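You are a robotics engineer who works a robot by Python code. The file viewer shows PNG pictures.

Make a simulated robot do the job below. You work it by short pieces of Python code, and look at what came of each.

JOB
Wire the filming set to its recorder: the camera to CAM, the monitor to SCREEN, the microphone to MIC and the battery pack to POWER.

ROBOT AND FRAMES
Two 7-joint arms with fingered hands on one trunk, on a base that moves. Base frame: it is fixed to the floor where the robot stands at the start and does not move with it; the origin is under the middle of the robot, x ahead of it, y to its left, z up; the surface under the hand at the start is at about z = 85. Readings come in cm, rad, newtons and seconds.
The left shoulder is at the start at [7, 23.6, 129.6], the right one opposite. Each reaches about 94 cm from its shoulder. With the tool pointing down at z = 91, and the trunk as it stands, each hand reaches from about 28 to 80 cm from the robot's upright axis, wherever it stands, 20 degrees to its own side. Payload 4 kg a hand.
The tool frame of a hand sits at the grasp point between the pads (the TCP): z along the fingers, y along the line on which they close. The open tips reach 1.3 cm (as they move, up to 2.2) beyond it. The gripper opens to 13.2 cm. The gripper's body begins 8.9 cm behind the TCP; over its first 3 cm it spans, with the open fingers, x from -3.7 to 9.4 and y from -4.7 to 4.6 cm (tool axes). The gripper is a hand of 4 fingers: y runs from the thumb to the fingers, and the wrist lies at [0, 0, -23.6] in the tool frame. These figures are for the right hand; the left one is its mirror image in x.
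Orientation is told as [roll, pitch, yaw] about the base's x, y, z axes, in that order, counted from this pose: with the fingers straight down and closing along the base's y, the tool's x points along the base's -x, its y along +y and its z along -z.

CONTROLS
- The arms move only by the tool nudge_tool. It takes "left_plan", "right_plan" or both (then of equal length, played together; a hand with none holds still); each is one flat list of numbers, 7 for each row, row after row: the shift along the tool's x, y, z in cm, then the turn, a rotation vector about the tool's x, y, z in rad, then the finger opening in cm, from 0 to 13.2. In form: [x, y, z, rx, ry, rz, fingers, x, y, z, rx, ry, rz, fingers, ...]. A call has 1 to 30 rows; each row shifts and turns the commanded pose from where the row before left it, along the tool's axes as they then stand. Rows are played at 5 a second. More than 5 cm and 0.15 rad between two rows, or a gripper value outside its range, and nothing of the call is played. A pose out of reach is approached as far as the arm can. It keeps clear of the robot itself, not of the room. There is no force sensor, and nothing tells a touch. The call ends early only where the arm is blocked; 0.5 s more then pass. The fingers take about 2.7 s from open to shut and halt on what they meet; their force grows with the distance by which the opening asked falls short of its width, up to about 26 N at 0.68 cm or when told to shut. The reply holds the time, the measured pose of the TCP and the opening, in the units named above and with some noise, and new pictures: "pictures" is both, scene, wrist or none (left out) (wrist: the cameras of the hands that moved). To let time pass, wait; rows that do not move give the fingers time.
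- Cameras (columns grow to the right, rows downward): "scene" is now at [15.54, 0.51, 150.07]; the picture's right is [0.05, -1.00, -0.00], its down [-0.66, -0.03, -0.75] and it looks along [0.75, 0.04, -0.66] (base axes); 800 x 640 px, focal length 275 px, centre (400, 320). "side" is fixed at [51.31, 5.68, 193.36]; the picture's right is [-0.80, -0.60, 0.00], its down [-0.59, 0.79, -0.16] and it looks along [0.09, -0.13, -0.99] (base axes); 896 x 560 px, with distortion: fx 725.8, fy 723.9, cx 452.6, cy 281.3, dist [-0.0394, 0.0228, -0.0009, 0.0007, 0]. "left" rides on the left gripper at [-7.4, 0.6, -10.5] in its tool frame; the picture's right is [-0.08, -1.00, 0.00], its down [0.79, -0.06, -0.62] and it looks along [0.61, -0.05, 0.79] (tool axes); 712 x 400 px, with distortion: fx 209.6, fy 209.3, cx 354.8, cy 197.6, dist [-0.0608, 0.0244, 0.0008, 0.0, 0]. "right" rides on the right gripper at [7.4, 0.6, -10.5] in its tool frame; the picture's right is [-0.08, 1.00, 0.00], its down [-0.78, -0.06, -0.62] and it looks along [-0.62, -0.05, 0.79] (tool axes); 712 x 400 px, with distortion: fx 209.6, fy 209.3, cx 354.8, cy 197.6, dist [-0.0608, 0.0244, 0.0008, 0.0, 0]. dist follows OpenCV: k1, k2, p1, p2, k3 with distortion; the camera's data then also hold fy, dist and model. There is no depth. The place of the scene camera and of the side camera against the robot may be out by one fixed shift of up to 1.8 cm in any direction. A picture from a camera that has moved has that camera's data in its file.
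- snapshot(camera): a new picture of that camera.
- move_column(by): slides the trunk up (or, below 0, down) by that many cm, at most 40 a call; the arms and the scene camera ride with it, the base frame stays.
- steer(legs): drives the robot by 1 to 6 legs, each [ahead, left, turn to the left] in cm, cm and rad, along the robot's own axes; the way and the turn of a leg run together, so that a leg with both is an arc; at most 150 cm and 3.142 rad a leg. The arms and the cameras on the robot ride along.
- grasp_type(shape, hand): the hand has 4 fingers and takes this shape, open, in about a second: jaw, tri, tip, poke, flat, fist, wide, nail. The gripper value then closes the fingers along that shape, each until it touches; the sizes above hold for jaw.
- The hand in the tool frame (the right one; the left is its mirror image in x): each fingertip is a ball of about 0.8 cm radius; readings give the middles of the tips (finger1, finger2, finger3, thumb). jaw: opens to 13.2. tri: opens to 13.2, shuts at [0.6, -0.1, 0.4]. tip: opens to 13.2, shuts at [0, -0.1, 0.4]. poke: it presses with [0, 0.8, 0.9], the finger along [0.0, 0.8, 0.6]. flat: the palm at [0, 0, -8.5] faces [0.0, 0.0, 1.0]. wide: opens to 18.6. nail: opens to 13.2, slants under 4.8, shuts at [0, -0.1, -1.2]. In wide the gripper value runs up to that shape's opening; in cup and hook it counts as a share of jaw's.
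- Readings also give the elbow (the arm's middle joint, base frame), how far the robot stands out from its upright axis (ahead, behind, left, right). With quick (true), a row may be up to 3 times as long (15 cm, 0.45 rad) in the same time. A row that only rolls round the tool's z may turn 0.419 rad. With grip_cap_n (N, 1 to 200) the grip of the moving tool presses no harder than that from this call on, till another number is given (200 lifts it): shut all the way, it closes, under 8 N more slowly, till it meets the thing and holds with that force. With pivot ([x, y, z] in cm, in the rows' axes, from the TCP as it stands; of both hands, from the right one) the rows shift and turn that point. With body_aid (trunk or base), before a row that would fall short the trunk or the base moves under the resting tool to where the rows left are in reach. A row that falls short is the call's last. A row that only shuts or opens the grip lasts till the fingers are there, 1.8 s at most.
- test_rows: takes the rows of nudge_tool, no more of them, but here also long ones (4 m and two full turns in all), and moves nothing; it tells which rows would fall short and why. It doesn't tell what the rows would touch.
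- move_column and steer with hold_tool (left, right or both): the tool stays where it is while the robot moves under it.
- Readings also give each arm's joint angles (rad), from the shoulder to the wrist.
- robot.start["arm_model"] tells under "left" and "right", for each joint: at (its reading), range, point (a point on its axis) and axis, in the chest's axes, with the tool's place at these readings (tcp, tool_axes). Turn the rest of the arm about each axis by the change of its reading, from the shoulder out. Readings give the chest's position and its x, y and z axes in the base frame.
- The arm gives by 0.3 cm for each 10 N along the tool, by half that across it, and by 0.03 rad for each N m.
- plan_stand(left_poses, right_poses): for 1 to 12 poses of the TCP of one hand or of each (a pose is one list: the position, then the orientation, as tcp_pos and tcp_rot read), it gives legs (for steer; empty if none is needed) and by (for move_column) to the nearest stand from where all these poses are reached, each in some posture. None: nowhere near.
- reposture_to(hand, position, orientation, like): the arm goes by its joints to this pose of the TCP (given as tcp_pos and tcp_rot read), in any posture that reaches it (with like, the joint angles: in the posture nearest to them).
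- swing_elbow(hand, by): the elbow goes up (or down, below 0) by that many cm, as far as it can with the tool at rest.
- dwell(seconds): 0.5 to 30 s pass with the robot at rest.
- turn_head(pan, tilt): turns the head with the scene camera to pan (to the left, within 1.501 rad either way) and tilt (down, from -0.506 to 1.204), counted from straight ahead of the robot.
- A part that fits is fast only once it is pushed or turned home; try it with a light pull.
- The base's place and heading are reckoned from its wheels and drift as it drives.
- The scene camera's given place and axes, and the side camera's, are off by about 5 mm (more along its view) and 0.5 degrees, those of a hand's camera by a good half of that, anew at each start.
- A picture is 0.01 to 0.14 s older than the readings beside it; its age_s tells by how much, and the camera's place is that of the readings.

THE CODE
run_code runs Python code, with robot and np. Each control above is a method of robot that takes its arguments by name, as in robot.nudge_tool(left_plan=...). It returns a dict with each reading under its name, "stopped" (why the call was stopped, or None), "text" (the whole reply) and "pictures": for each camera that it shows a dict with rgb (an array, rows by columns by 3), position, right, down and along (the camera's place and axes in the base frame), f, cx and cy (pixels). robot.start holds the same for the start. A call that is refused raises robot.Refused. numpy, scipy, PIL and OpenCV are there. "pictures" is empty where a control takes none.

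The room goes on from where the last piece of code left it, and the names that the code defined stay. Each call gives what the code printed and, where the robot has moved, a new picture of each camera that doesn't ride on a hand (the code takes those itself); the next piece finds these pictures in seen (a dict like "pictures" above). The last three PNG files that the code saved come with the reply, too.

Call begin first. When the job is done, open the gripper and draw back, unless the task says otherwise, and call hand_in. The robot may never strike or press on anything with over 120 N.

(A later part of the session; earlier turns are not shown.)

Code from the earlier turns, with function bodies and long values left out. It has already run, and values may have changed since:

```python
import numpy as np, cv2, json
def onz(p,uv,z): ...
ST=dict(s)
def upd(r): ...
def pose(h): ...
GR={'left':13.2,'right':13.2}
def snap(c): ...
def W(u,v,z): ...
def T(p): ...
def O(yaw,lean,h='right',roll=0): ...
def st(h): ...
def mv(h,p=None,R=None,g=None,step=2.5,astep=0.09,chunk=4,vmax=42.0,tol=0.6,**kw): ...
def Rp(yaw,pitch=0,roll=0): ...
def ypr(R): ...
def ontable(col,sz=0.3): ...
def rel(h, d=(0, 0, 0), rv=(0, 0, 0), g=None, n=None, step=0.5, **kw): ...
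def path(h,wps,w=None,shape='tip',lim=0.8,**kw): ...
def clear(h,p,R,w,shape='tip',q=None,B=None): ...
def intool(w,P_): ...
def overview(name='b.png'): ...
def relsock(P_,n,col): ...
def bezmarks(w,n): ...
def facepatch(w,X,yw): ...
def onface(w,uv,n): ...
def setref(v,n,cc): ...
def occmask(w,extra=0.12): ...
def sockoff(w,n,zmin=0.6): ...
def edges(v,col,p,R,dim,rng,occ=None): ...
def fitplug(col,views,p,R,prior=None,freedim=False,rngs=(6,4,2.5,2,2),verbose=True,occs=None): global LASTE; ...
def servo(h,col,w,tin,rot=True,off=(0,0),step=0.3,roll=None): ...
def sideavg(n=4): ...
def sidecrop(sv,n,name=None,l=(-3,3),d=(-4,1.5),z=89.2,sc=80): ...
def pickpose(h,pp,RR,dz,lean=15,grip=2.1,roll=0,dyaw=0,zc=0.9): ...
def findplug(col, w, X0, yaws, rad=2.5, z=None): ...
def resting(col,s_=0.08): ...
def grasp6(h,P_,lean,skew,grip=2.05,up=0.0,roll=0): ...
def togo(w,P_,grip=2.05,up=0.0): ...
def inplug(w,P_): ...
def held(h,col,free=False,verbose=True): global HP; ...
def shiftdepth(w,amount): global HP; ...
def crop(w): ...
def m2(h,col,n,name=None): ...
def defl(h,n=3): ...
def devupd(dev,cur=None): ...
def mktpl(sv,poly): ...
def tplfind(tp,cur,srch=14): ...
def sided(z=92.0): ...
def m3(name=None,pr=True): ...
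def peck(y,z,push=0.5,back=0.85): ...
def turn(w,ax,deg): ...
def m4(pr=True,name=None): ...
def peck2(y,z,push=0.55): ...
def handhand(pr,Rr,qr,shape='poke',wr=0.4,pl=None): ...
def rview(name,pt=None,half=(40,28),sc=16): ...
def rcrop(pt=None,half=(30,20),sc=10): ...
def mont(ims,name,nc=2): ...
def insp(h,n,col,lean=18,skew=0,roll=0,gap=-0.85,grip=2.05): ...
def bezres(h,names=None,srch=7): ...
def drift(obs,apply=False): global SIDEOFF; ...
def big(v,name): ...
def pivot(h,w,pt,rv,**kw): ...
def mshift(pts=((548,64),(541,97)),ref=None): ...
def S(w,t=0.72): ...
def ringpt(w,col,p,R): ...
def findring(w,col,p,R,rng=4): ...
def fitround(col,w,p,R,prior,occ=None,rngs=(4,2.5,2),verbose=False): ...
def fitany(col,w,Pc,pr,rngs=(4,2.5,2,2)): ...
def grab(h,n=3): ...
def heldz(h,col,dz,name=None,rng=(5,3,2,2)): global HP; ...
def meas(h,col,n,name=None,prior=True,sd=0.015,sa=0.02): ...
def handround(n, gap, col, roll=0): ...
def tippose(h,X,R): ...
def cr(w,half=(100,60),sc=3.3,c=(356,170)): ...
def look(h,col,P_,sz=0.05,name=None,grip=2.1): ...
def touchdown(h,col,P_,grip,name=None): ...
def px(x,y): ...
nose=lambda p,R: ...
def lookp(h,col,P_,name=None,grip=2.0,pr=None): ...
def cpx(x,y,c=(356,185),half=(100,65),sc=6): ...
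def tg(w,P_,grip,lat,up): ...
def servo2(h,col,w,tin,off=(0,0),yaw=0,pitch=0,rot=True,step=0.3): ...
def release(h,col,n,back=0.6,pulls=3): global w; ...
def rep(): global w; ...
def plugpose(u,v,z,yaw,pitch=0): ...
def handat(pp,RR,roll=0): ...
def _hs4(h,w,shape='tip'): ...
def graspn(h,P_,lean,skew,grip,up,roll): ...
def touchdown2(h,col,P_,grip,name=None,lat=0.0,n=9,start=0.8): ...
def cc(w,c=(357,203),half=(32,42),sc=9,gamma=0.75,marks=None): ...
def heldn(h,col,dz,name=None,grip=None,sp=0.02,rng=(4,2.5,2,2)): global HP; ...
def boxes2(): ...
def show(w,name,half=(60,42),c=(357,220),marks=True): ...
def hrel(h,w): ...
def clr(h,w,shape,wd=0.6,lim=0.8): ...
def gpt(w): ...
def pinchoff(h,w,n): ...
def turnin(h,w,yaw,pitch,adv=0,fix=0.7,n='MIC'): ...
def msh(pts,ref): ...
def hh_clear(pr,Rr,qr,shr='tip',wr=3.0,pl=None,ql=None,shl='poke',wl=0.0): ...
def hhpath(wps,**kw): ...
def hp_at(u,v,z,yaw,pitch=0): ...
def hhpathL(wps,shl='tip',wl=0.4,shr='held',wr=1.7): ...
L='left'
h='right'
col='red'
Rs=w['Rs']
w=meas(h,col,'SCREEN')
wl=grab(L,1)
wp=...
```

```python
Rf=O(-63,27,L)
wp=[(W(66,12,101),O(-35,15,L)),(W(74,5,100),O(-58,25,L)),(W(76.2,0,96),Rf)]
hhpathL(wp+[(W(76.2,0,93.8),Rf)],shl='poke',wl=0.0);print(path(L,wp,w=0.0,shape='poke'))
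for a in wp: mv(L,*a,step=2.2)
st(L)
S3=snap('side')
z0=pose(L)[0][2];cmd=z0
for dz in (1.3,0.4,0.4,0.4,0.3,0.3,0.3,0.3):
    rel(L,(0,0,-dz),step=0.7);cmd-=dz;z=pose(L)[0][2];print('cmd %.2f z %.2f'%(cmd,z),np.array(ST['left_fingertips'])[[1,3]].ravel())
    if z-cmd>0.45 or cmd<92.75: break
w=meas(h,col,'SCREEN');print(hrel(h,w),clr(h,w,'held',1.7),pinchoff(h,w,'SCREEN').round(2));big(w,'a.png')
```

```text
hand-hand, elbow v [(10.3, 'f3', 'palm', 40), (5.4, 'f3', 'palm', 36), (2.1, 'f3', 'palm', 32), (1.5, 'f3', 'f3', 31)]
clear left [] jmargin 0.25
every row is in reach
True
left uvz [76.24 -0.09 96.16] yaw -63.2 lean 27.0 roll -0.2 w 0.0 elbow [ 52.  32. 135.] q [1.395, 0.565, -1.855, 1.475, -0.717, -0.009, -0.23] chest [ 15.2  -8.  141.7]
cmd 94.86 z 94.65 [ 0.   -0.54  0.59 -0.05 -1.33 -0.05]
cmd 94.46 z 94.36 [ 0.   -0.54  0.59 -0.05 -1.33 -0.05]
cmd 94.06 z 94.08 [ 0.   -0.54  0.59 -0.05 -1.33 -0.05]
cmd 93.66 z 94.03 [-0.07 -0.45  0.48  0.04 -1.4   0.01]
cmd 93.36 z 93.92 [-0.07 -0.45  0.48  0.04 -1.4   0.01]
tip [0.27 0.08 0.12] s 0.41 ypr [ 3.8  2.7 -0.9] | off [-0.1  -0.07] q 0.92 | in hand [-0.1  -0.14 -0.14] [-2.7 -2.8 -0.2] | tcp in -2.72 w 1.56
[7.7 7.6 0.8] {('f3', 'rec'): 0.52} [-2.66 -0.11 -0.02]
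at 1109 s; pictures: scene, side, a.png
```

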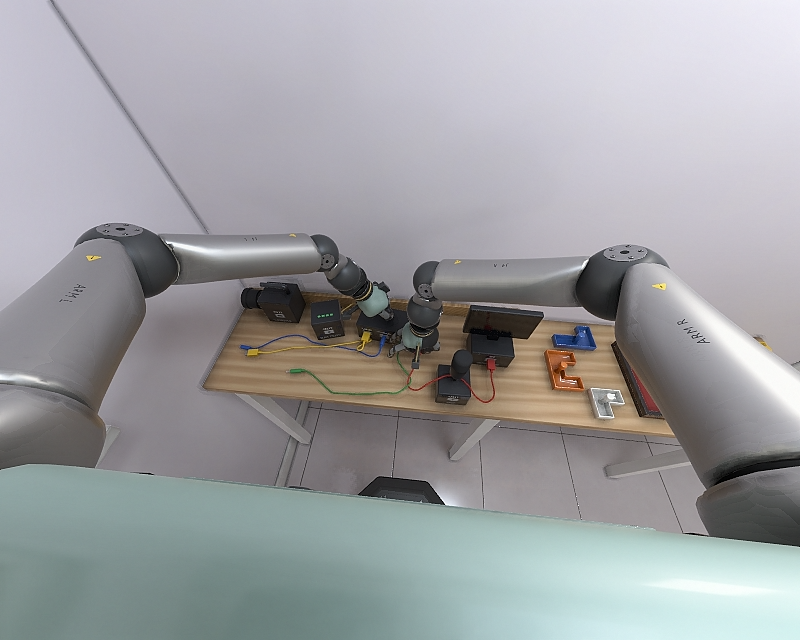

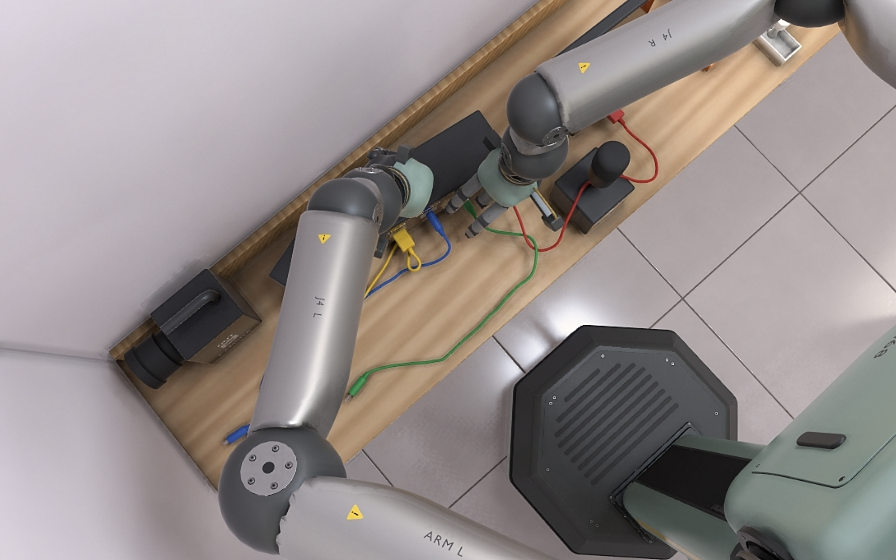

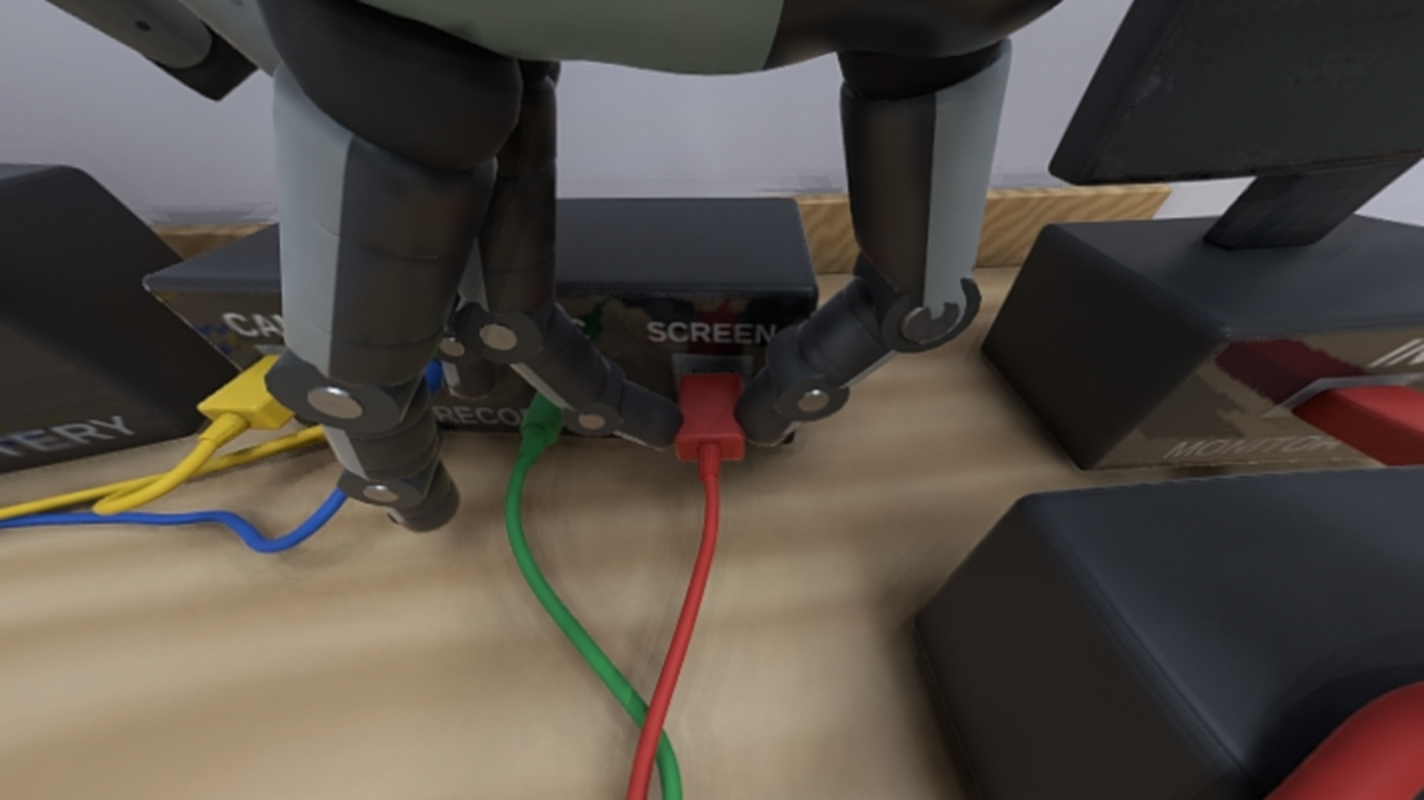

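```python
rel(L,(0,0,-0.45),step=0.3);print(pose(L)[0][2],ST['left_fingertips'])
HP=intool(w,w['P'])
rel(h,(0,0,0),g=1.0,n=2,grip_cap_n=24)
turnin(h,w,1.5,0.5,0.05,fix=1.0,n='SCREEN');w=meas(h,col,'SCREEN');print(hrel(h,w),clr(h,w,'held',1.7),pinchoff(h,w,'SCREEN').round(2))
tot=0;RP2=((478,113),)
for i in range(6):
    o=pinchoff(h,w,'SCREEN');rel(h,Rs@np.array([0.18,-0.6*o[1],0]));tot+=0.18;w=meas(h,col,'SCREEN');m=msh(RP2,S3);print('  cmd %.2f'%tot,clr(h,w,'held',1.7,lim=0.5),pinchoff(h,w,'SCREEN').round(2),m)
    if w['s']>0.76 or ST['right_width']<1.3 or (m[0] and np.linalg.norm(m[0])>0.25): break
show(w,'a.png',c=(357,210),marks=False);big(w,'c.png')
```

```text
93.93 [[-2.27, -3.97, -9.96], [0.01, -0.63, 0.4], [2.35, -4.06, -10.14], [-0.01, -1.5, 0.03]]
tip [0.19 0.06 0.14] s 0.35 ypr [ 3.7  1.5 -1. ] | off [ 0.11 -0.07] q 0.92 | in hand [-0.01 -0.09 -0.02] [-1.4 -2.  -0.4] | tcp in -2.79 w 1.62
[9.  8.4 0.9] {('f3', 'rec'): 0.78} [-2.73 -0.12  0.06]
tip [0.22 0.1  0.13] s 0.37 ypr [ 4.1  2.  -1. ] | off [ 0.11 -0.07] q 0.92 | in hand [-0.01 -0.07 -0.02] [-1.1 -1.3 -0.4] | tcp in -2.76 w 1.6
  cmd 0.18 {} [-2.7  -0.11  0.03] [[-0.0, -0.01]]
tip [0.24 0.06 0.12] s 0.38 ypr [ 3.5  0.8 -1.1] | off [-0.02 -0.14] q 0.91 | in hand [-0.04 -0.1  -0.06] [-1.7 -2.3 -0.5] | tcp in -2.71 w 1.6
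  cmd 0.36 {} [-2.66 -0.11  0.08] [[-0.01, -0.01]]
tip [0.38 0.1  0.02] s 0.40 ypr [ 3.6  0.2 -0.9] | off [0.05 0.04] q 0.90 | in hand [-0.06 -0.1  -0.08] [-1.6 -2.9 -0.1] | tcp in -2.55 w 1.6
  cmd 0.54 {} [-2.51 -0.09  0.01] [[-0.01, -0.01]]
tip [0.34 0.09 0.08] s 0.43 ypr [ 3.2  0.6 -1.1] | off [-0.   -0.08] q 0.90 | in hand [-0.05 -0.13 -0.08] [-2.  -2.4 -0.3] | tcp in -2.59 w 1.6
  cmd 0.72 {} [-2.56 -0.07  0.05] [[-0.01, -0.01]]
tip [ 0.83  0.13 -0.07] s 0.75 ypr [ 3.   0.  -0.8] | off [-0.05 -0.1 ] q 0.88 | in hand [-0.06 -0.14 -0.09] [-2.2 -3.  -0. ] | tcp in -2.09 w 1.6
  cmd 0.90 {('f3', 'rec'): 0.09} [-2.06 -0.02 -0.07] [[-0.02, -0.02]]
tip [ 1.04  0.14 -0.24] s 0.77 ypr [ 2.8  0.3 -0.7] | off [-0.21  0.14] q 0.88 | in hand [-0.06 -0.14 -0.09] [-2.2 -2.7  0.1] | tcp in -1.88 w 1.6
  cmd 1.08 {('f3', 'rec'): -0.13} [-1.85  0.   -0.26] [[-0.02, -0.02]]
at 1117 s; pictures: scene, side, a.png, c.png
```

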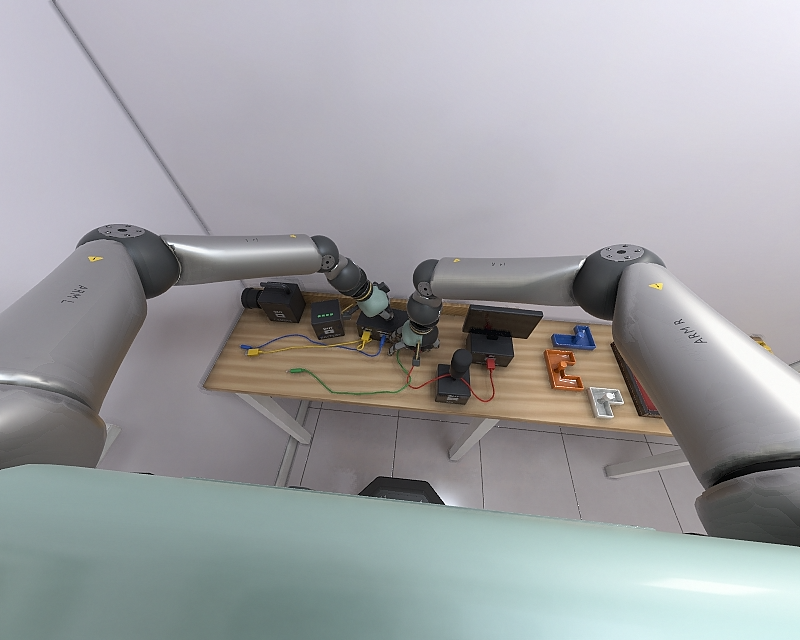

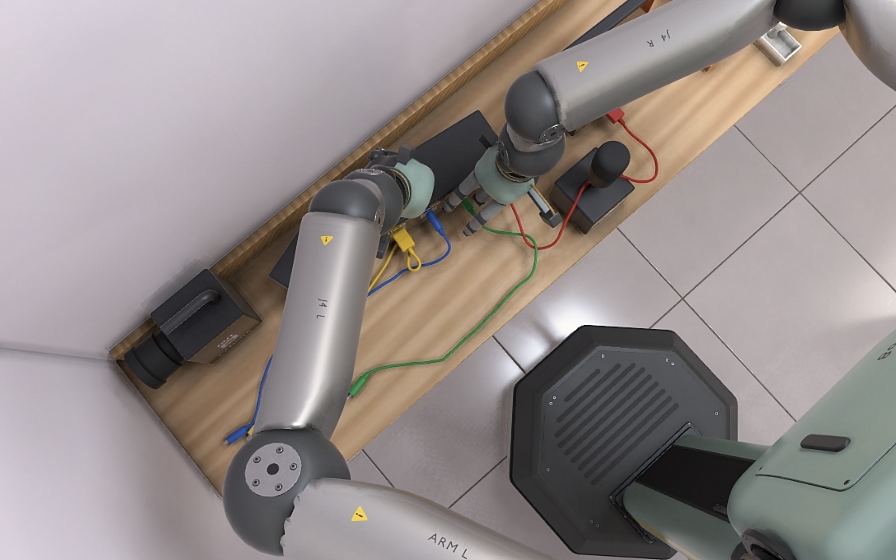

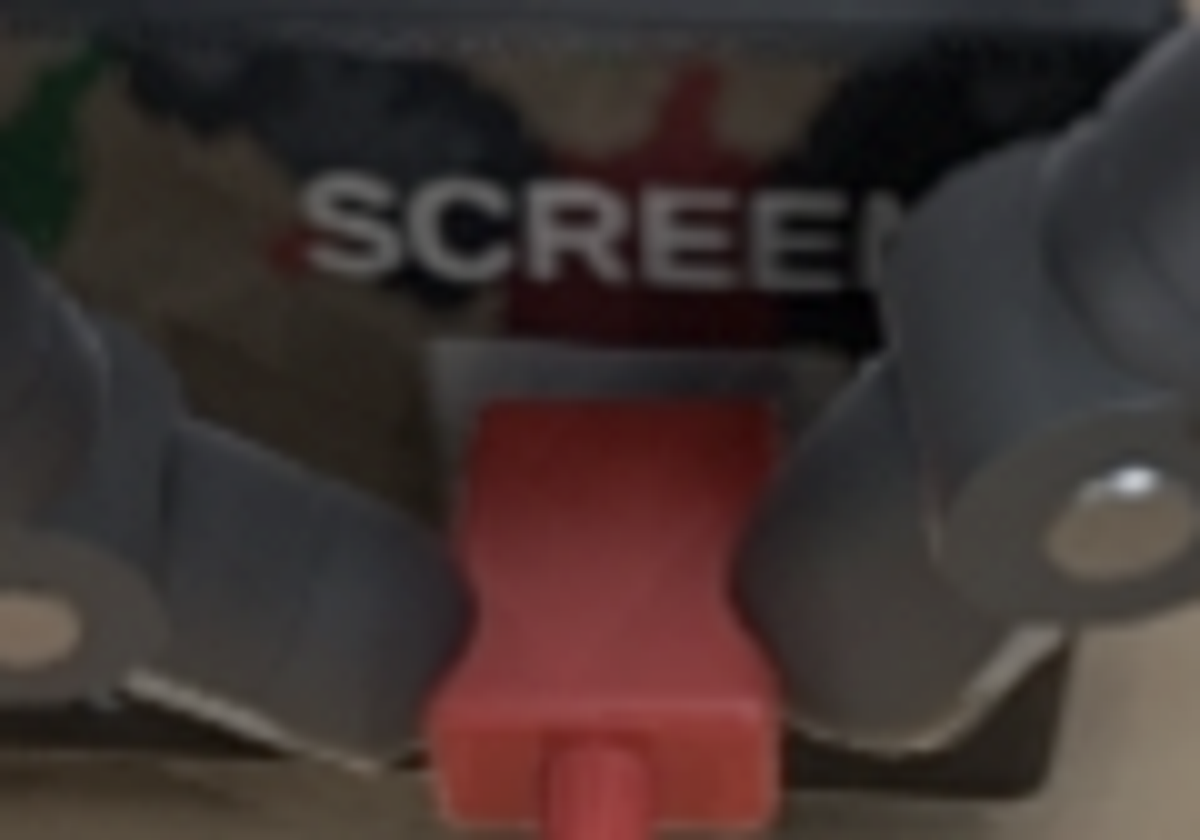

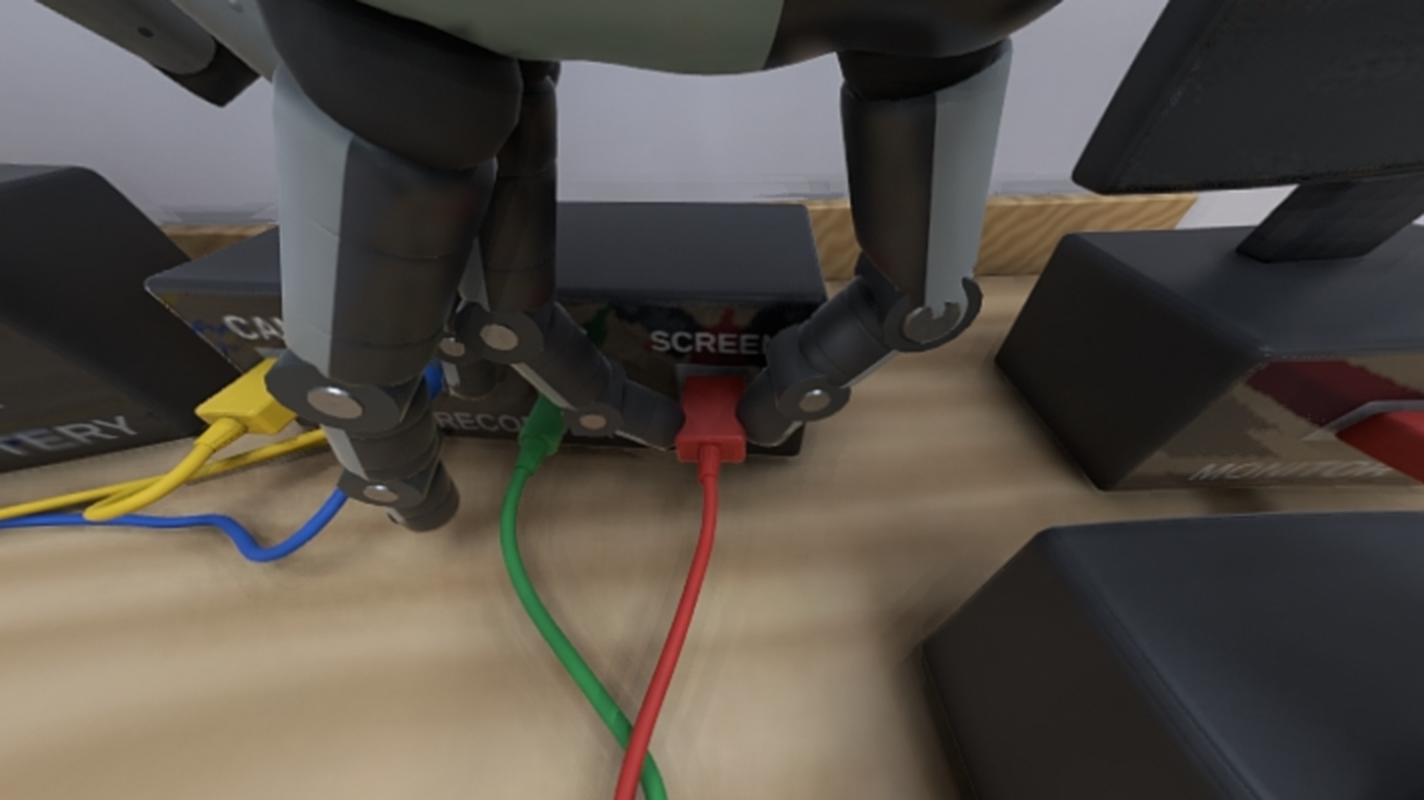

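```python
release(h,col,'SCREEN',back=0.6,pulls=3);show(w,'a.png',c=(357,210),marks=False);print(msh(RP2,S3))
```

```text
tip [ 0.84  0.13 -0.01] s 0.84 ypr [ 2.6  1.3 -1. ] | off [-0.    0.01] q 0.88 | in hand [-0.02 -0.15 -0.05] [-2.3 -2.2 -0.2] | tcp in -2.12 w 1.62
tip [0.84 0.15 0.  ] s 0.84 ypr [ 2.1  2.3 -0.2] | off [-0.1  -0.23] q 0.89 | in hand [ 0.15 -0.31 -0.25] [-3.2 -1.4  0.4] | tcp in -2.31 w 1.73
tip [ 0.91  0.25 -0.02] s 0.88 ypr [2.8 2.6 0.7] | off [-0.07 -0.  ] q 0.88 | in hand [ 0.22 -0.28 -0.24] [-2.5 -1.3  1.1] | tcp in -2.31 w 1.73
tip [ 0.93  0.26 -0.08] s 0.84 ypr [2.4 3.1 0.7] | off [-0.03  0.09] q 0.88 | in hand [ 0.32 -0.29 -0.25] [-2.9 -0.8  1.2] | tcp in -2.39 w 1.72
[[-0.03, -0.02]]
at 1123 s; pictures: scene, side, a.png
```

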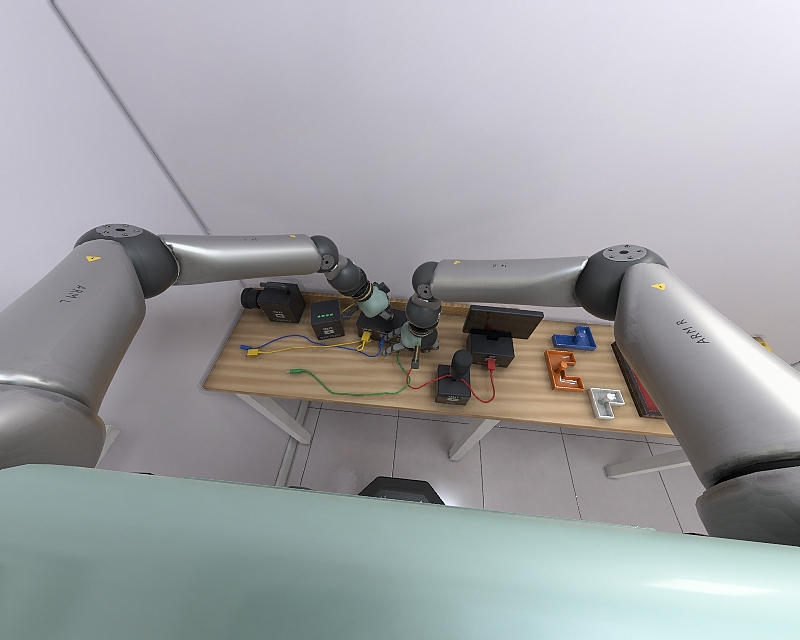

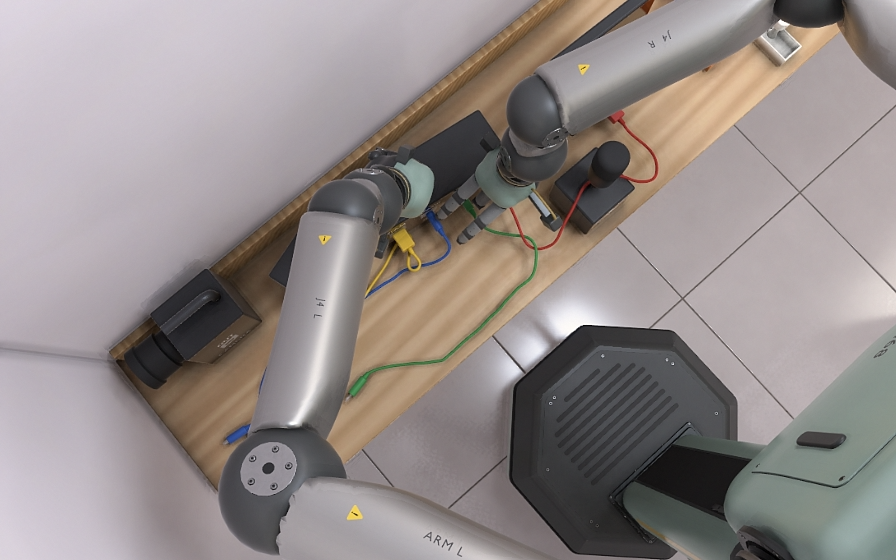

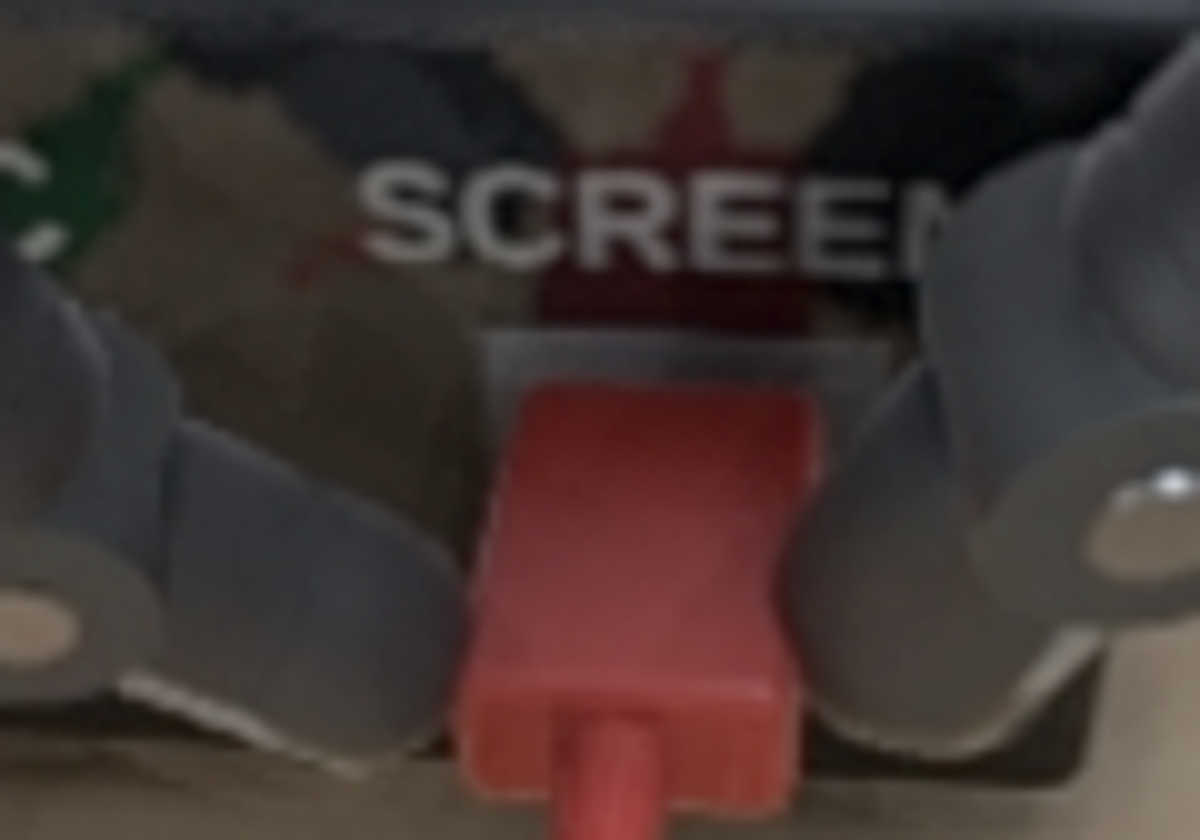

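```python
rel(h,-Rs[:,0]*0.0+Rs[:,0]*0.3,g=2.7,n=3)
rel(h,-Rs[:,0]*0.5+[0,0,2.5],step=0.6)
rel(L,W(0,0,2.5),step=0.7);rel(L,W(-1,5,7),step=1.5)
rel(h,-Rs[:,0]*3+[0,0,3],step=1.0)
w=grab(h);big(w,'a.png');PLUGGED=['CAM','POWER','MON','MIC','SCREEN'];st(h);st(L)
```

```text
right uvz [64.1  -7.85 95.61] yaw 1.3 lean 8.5 roll 1.0 w 2.73 elbow [ 56. -35. 135.] q [1.414, 0.206, -1.845, 1.639, -1.229, -0.321, 1.401] chest [ 15.4  -7.7 141.8]
left uvz [ 75.12   5.07 102.2 ] yaw -63.2 lean 27.1 roll -0.2 w 0.0 elbow [ 49.  37. 139.] q [1.499, 0.733, -1.826, 1.634, -0.808, 0.031, -0.222] chest [ 15.4  -7.7 141.8]
at 1132 s; pictures: scene, side, a.png
```

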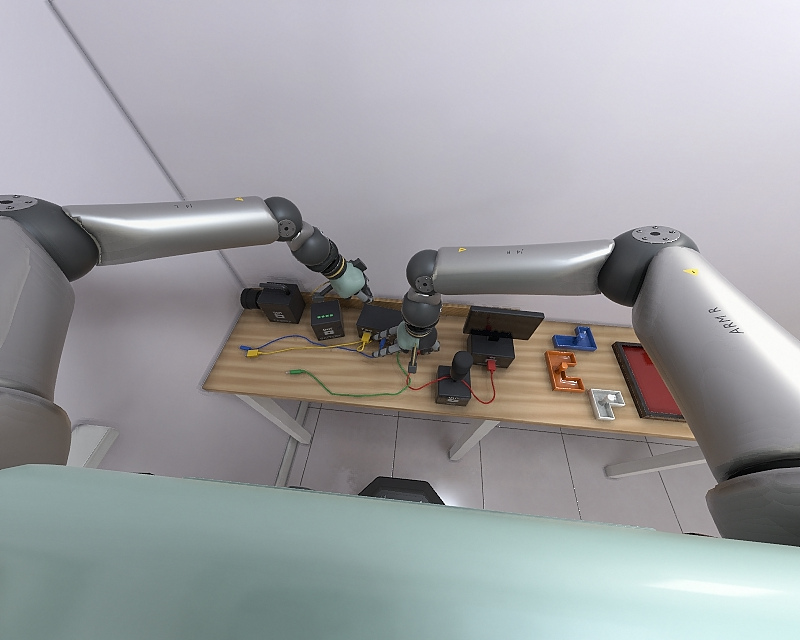

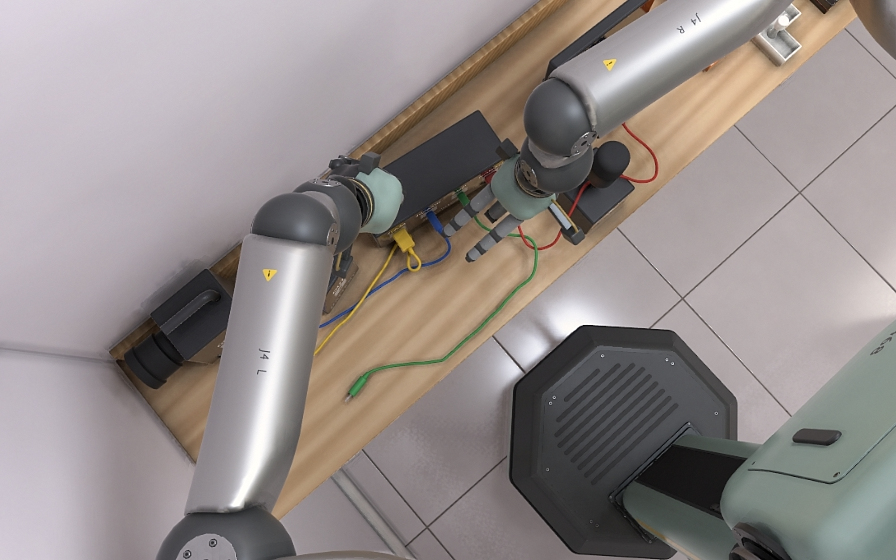

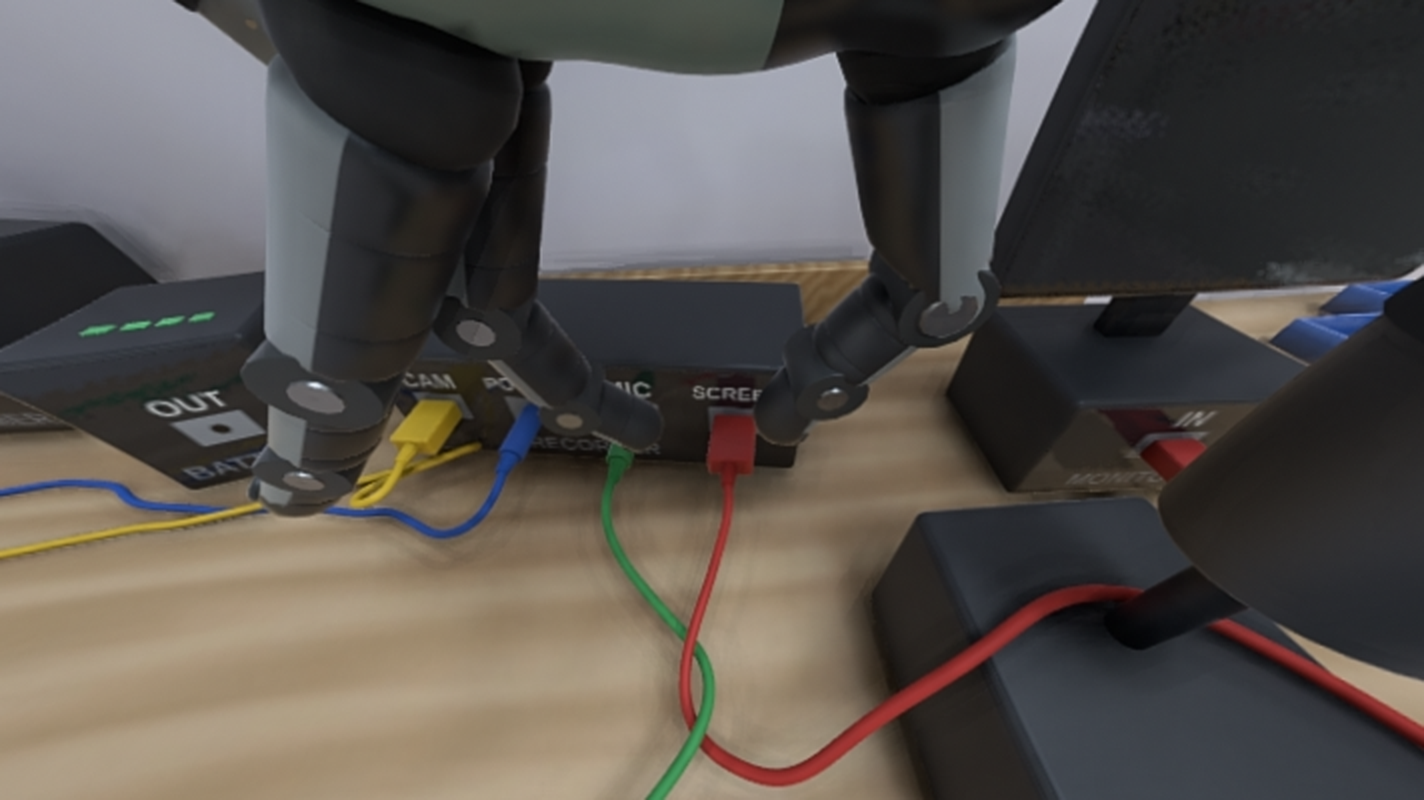

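```python
wp=[(W(63,-7,108),O(10,18,h)),(W(63,-12,113),O(25,24,h)),(W(62,-36,113),O(40,24,h))]
print(path(h,wp));hhpath(wp)
for a in wp: mv(h,*a)
r=upd(robot.steer(legs=[[0,-10,0]],hold_tool='left'));st(L);st(h)
overview('b.png')
```

```text
clear right [] jmargin 0.07
every row is in reach
True
hand-hand [(3.0, 'f1', 'f3'), (6.5, 'f2', 'f3'), (14.0, 'f3', 'f3')]
left uvz [ 75.08   5.03 102.28] yaw -63.1 lean 27.0 roll -0.2 w 0.0 elbow [ 45.  32. 140.] q [1.508, 0.911, -1.847, 1.597, -0.813, 0.147, -0.403] chest [ 15.3 -18.1 142. ]
right uvz [ 62.08 -45.8  112.83] yaw 40.3 lean 24.1 roll 0.0 w 2.73 elbow [ 32. -75. 145.] q [1.943, 1.337, -2.007, 2.26, -1.051, -0.07, 0.199] chest [ 15.3 -18.1 142. ]
at 1140 s; pictures: scene, side, b.png
```

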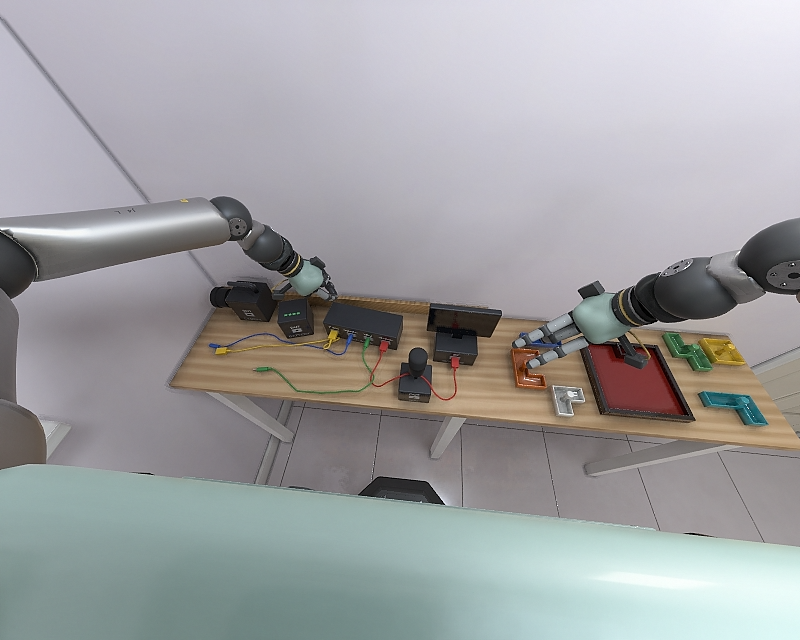

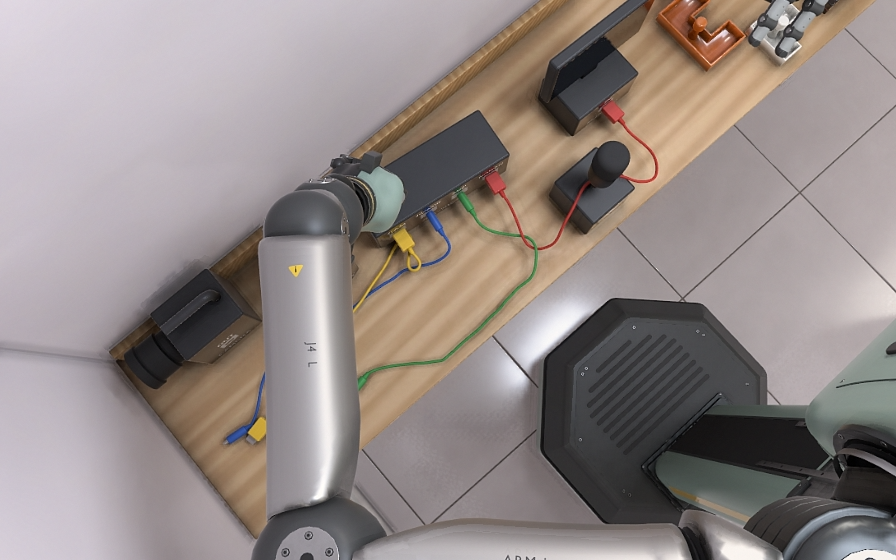

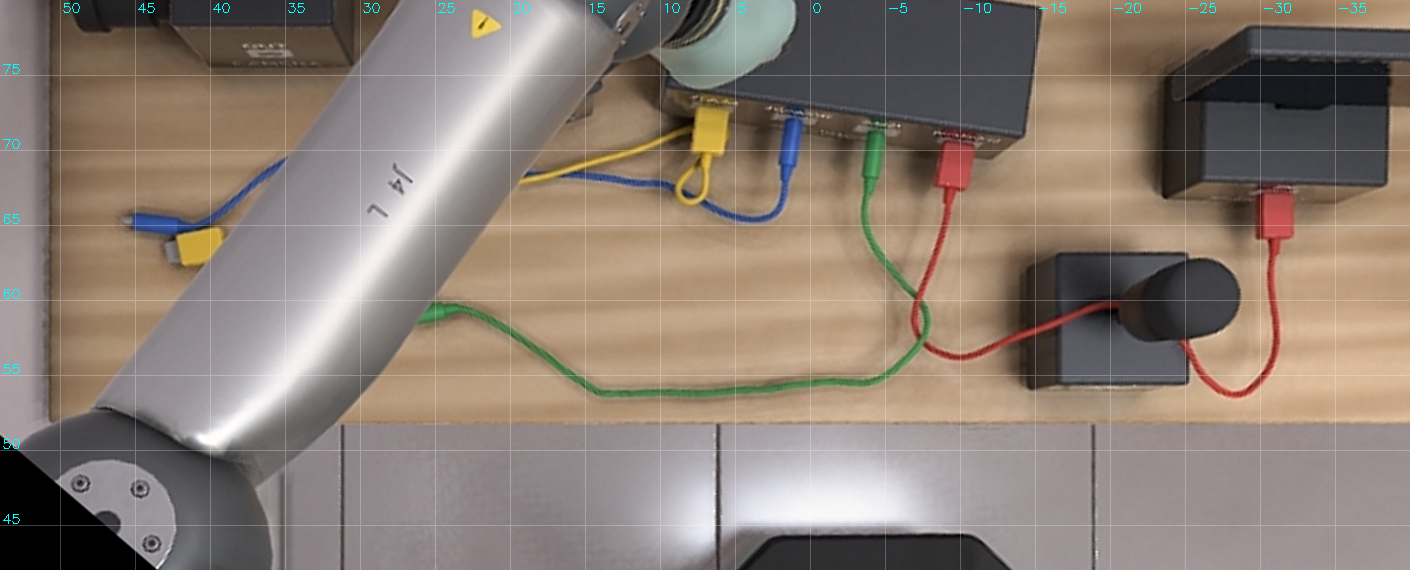

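```python
h='left';col='green'
wp=[(W(66,14,104),O(-30,15,h))];print(path(h,wp,w=0.0,shape='poke'));mv(h,*wp[0])
upd(robot.grasp_type(shape='nail',hand=h));rel(h,(0,0,0),g=1.75,n=1,grip_cap_n=5);rel(h,(0,0,0),n=2)
wp=[(W(60,22,98),O(10,8,h)),(W(60,23,91.5),O(20,5,h))];print(path(h,wp,w=1.75,shape='nail'))
for a in wp: mv(h,*a,step=2)
st(h)
v,obs=bezres(h)
if obs: drift(obs)
w=grab(h);big(w,'a.png')
```

```text
clear left [] jmargin 0.40
every row is in reach
True
clear left [] jmargin 0.36
every row is in reach
True
left uvz [59.99 22.94 91.31] yaw 19.5 lean 4.7 roll 0.1 w 1.78 elbow [ 37.  36. 136.] q [1.3, 1.161, -1.848, 1.763, -1.014, -0.269, 0.888] chest [ 15.2 -18.1 141.8]
CAM q 1.04 [0.88 1.38] spread 7.72 False
BAT q 0.63 [4.73 1.03] spread 4.15 False
CAMERA q 0.11 [0.89 0.24] spread 0.42 True
drift uv [0.02 0.15] deg -0.00 dz -0.00 rms 0.12
at 1152 s; pictures: scene, side, a.png
```

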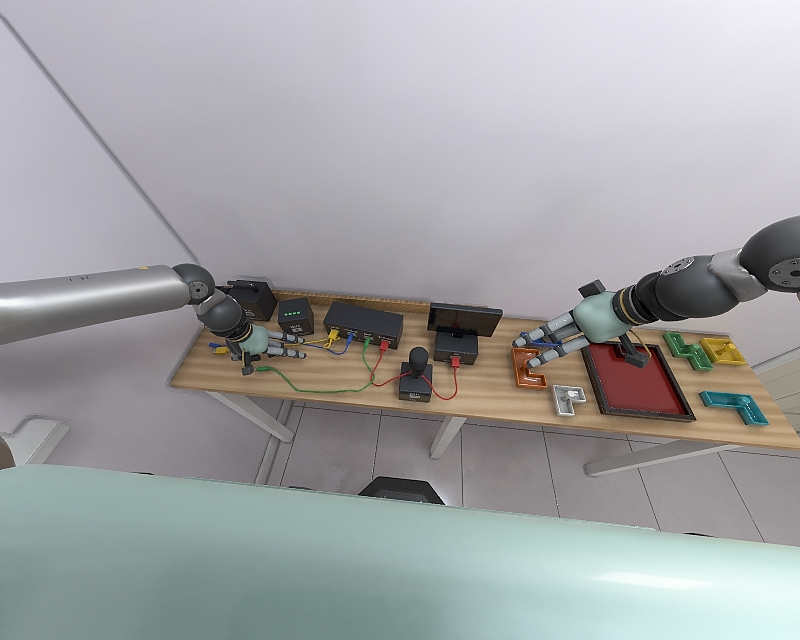

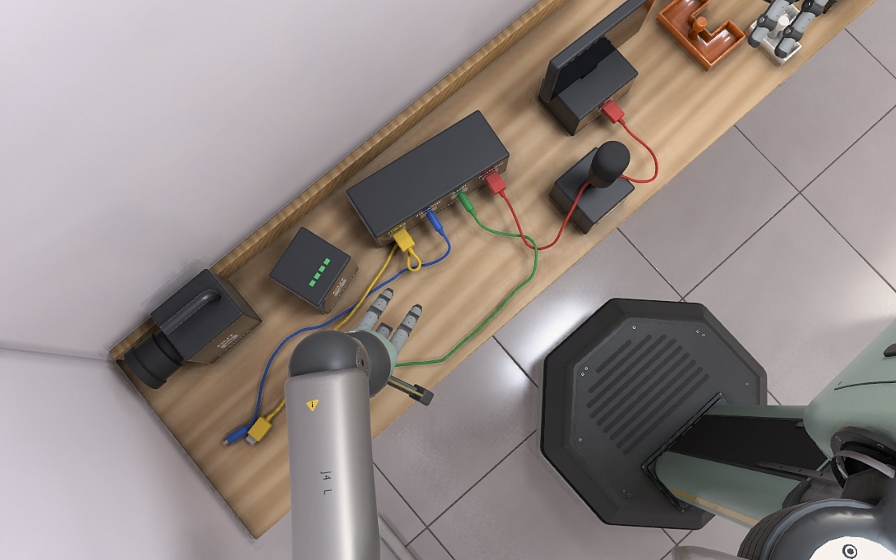

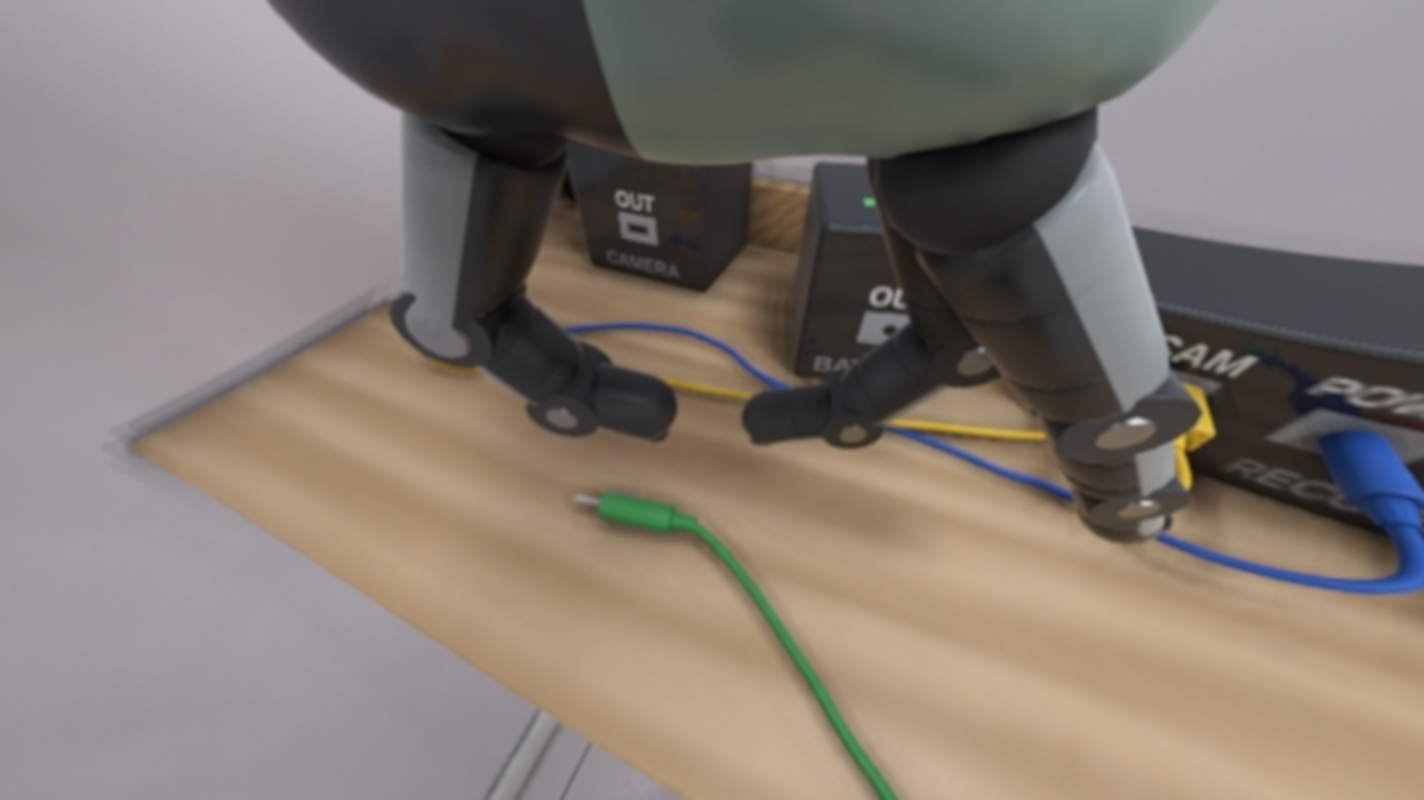

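```python
X=np.ravel(onz(w,px(602,505),85.57));X2=np.ravel(onz(w,px(672,519),85.57));d=T(X-X2)
PG=(X,Rp(np.degrees(np.arctan2(d[1],d[0]))));print(T(X),ypr(PG[1]))
PG=fitany(col,w,PG,ontable(col,0.05),(6,4,2.5,2));print(T(PG[0]).round(2),ypr(PG[1]).round(1))
p,R=graspn(h,PG,0,0,2.5,0.4,-5)
print({k:round(float(v),2) for k,v in clear(h,p,R,1.75,'nail').items() if v<2.5})
wp=[(W(58.5,25,93),O(60,3,h)),(p+[0,0,7],R),(p+[0,0,3.5],R)]
print(path(h,wp,w=1.75,shape='nail'));hhpathL(wp+[(p,R)],shl='nail',wl=1.75)
```

```text
[58.82  27.664 85.57 ] [102.363  -0.      0.   ]
[58.85 27.52 85.59] [100.7   0.    0. ]
{('f1', 'bat'): 1.35, ('f2tip', 'table'): 0.3, ('f2', 'table'): 1.02, ('thtip', 'table'): 0.07, ('th', 'table'): 0.23, ('f1', 'table'): 1.03, ('f3', 'table'): 1.04}
clear left [(('f1', 'bat'), (-0.09, 1.73)), (('f3', 'bat'), (0.45, 1.18))] jmargin 0.34
every row is in reach
True
hand-hand, elbow v [(33.1, 'upper', 'upper', 37), (33.1, 'upper', 'upper', 37), (33.1, 'upper', 'upper', 37), (33.1, 'upper', 'upper', 36)]
at 1152 s; pictures: scene, side
```

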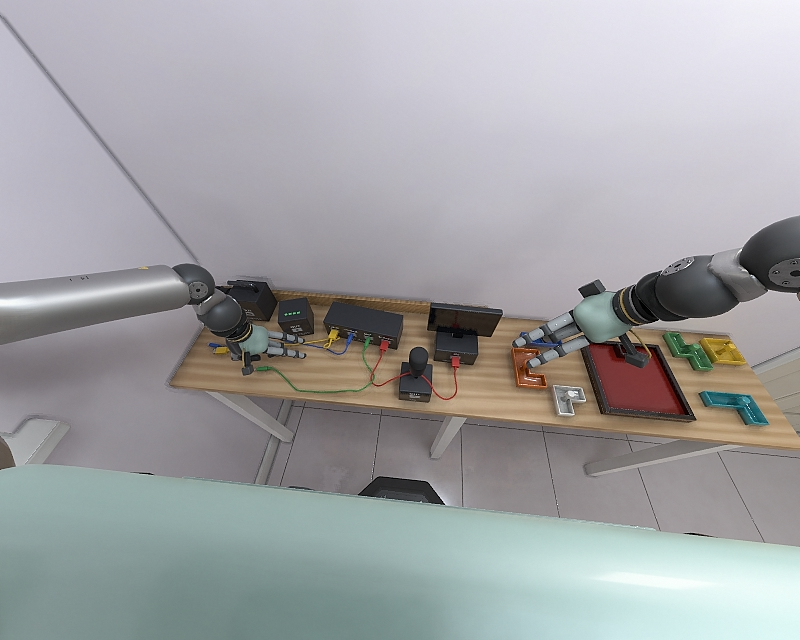

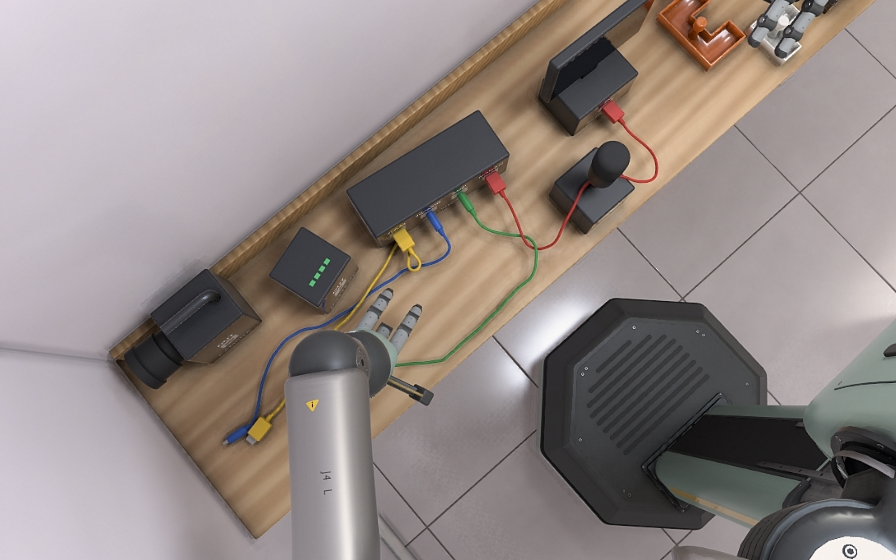

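```python
wp=[(W(56,25,93),O(55,3,h)),(p+W(-3,0.5,7),R),(p+[0,0,3.5],R)]
print(path(h,wp,w=1.75,shape='nail',lim=1.5))
for a in wp: mv(h,*a,step=1.5,astep=0.08)
st(h)
w,PG=look(h,col,PG,name='a.png',grip=2.5);big(w,'b.png');print(ST['left_fingertips'])
```

```text
clear left [(('f1', 'bat'), (1.35, 3.0))] jmargin 0.36
every row is in reach
True
left uvz [59.49 25.09 88.4 ] yaw 101.1 lean -0.2 roll -4.8 w 1.78 elbow [ 36.  37. 135.] q [1.171, 1.187, -1.765, 1.688, -0.948, -0.258, 2.197] chest [ 15.3 -18.  141.4]
plug [58.76 27.17 85.56] [101.9  -0.1   0. ] tips z [90.32 89.49 90.36 89.23] w 1.78 to go [-0.02 -0.46 -3.79]
thumb, finger in plug frame [-2.05  1.69  3.67] [-2.06 -1.91  3.92]
[[-2.3, 10.3, -1.19], [0.07, 1.76, -1.08], [2.31, 10.16, -1.25], [0.02, -1.85, -1.13]]
at 1160 s; pictures: scene, side, a.png, b.png
```

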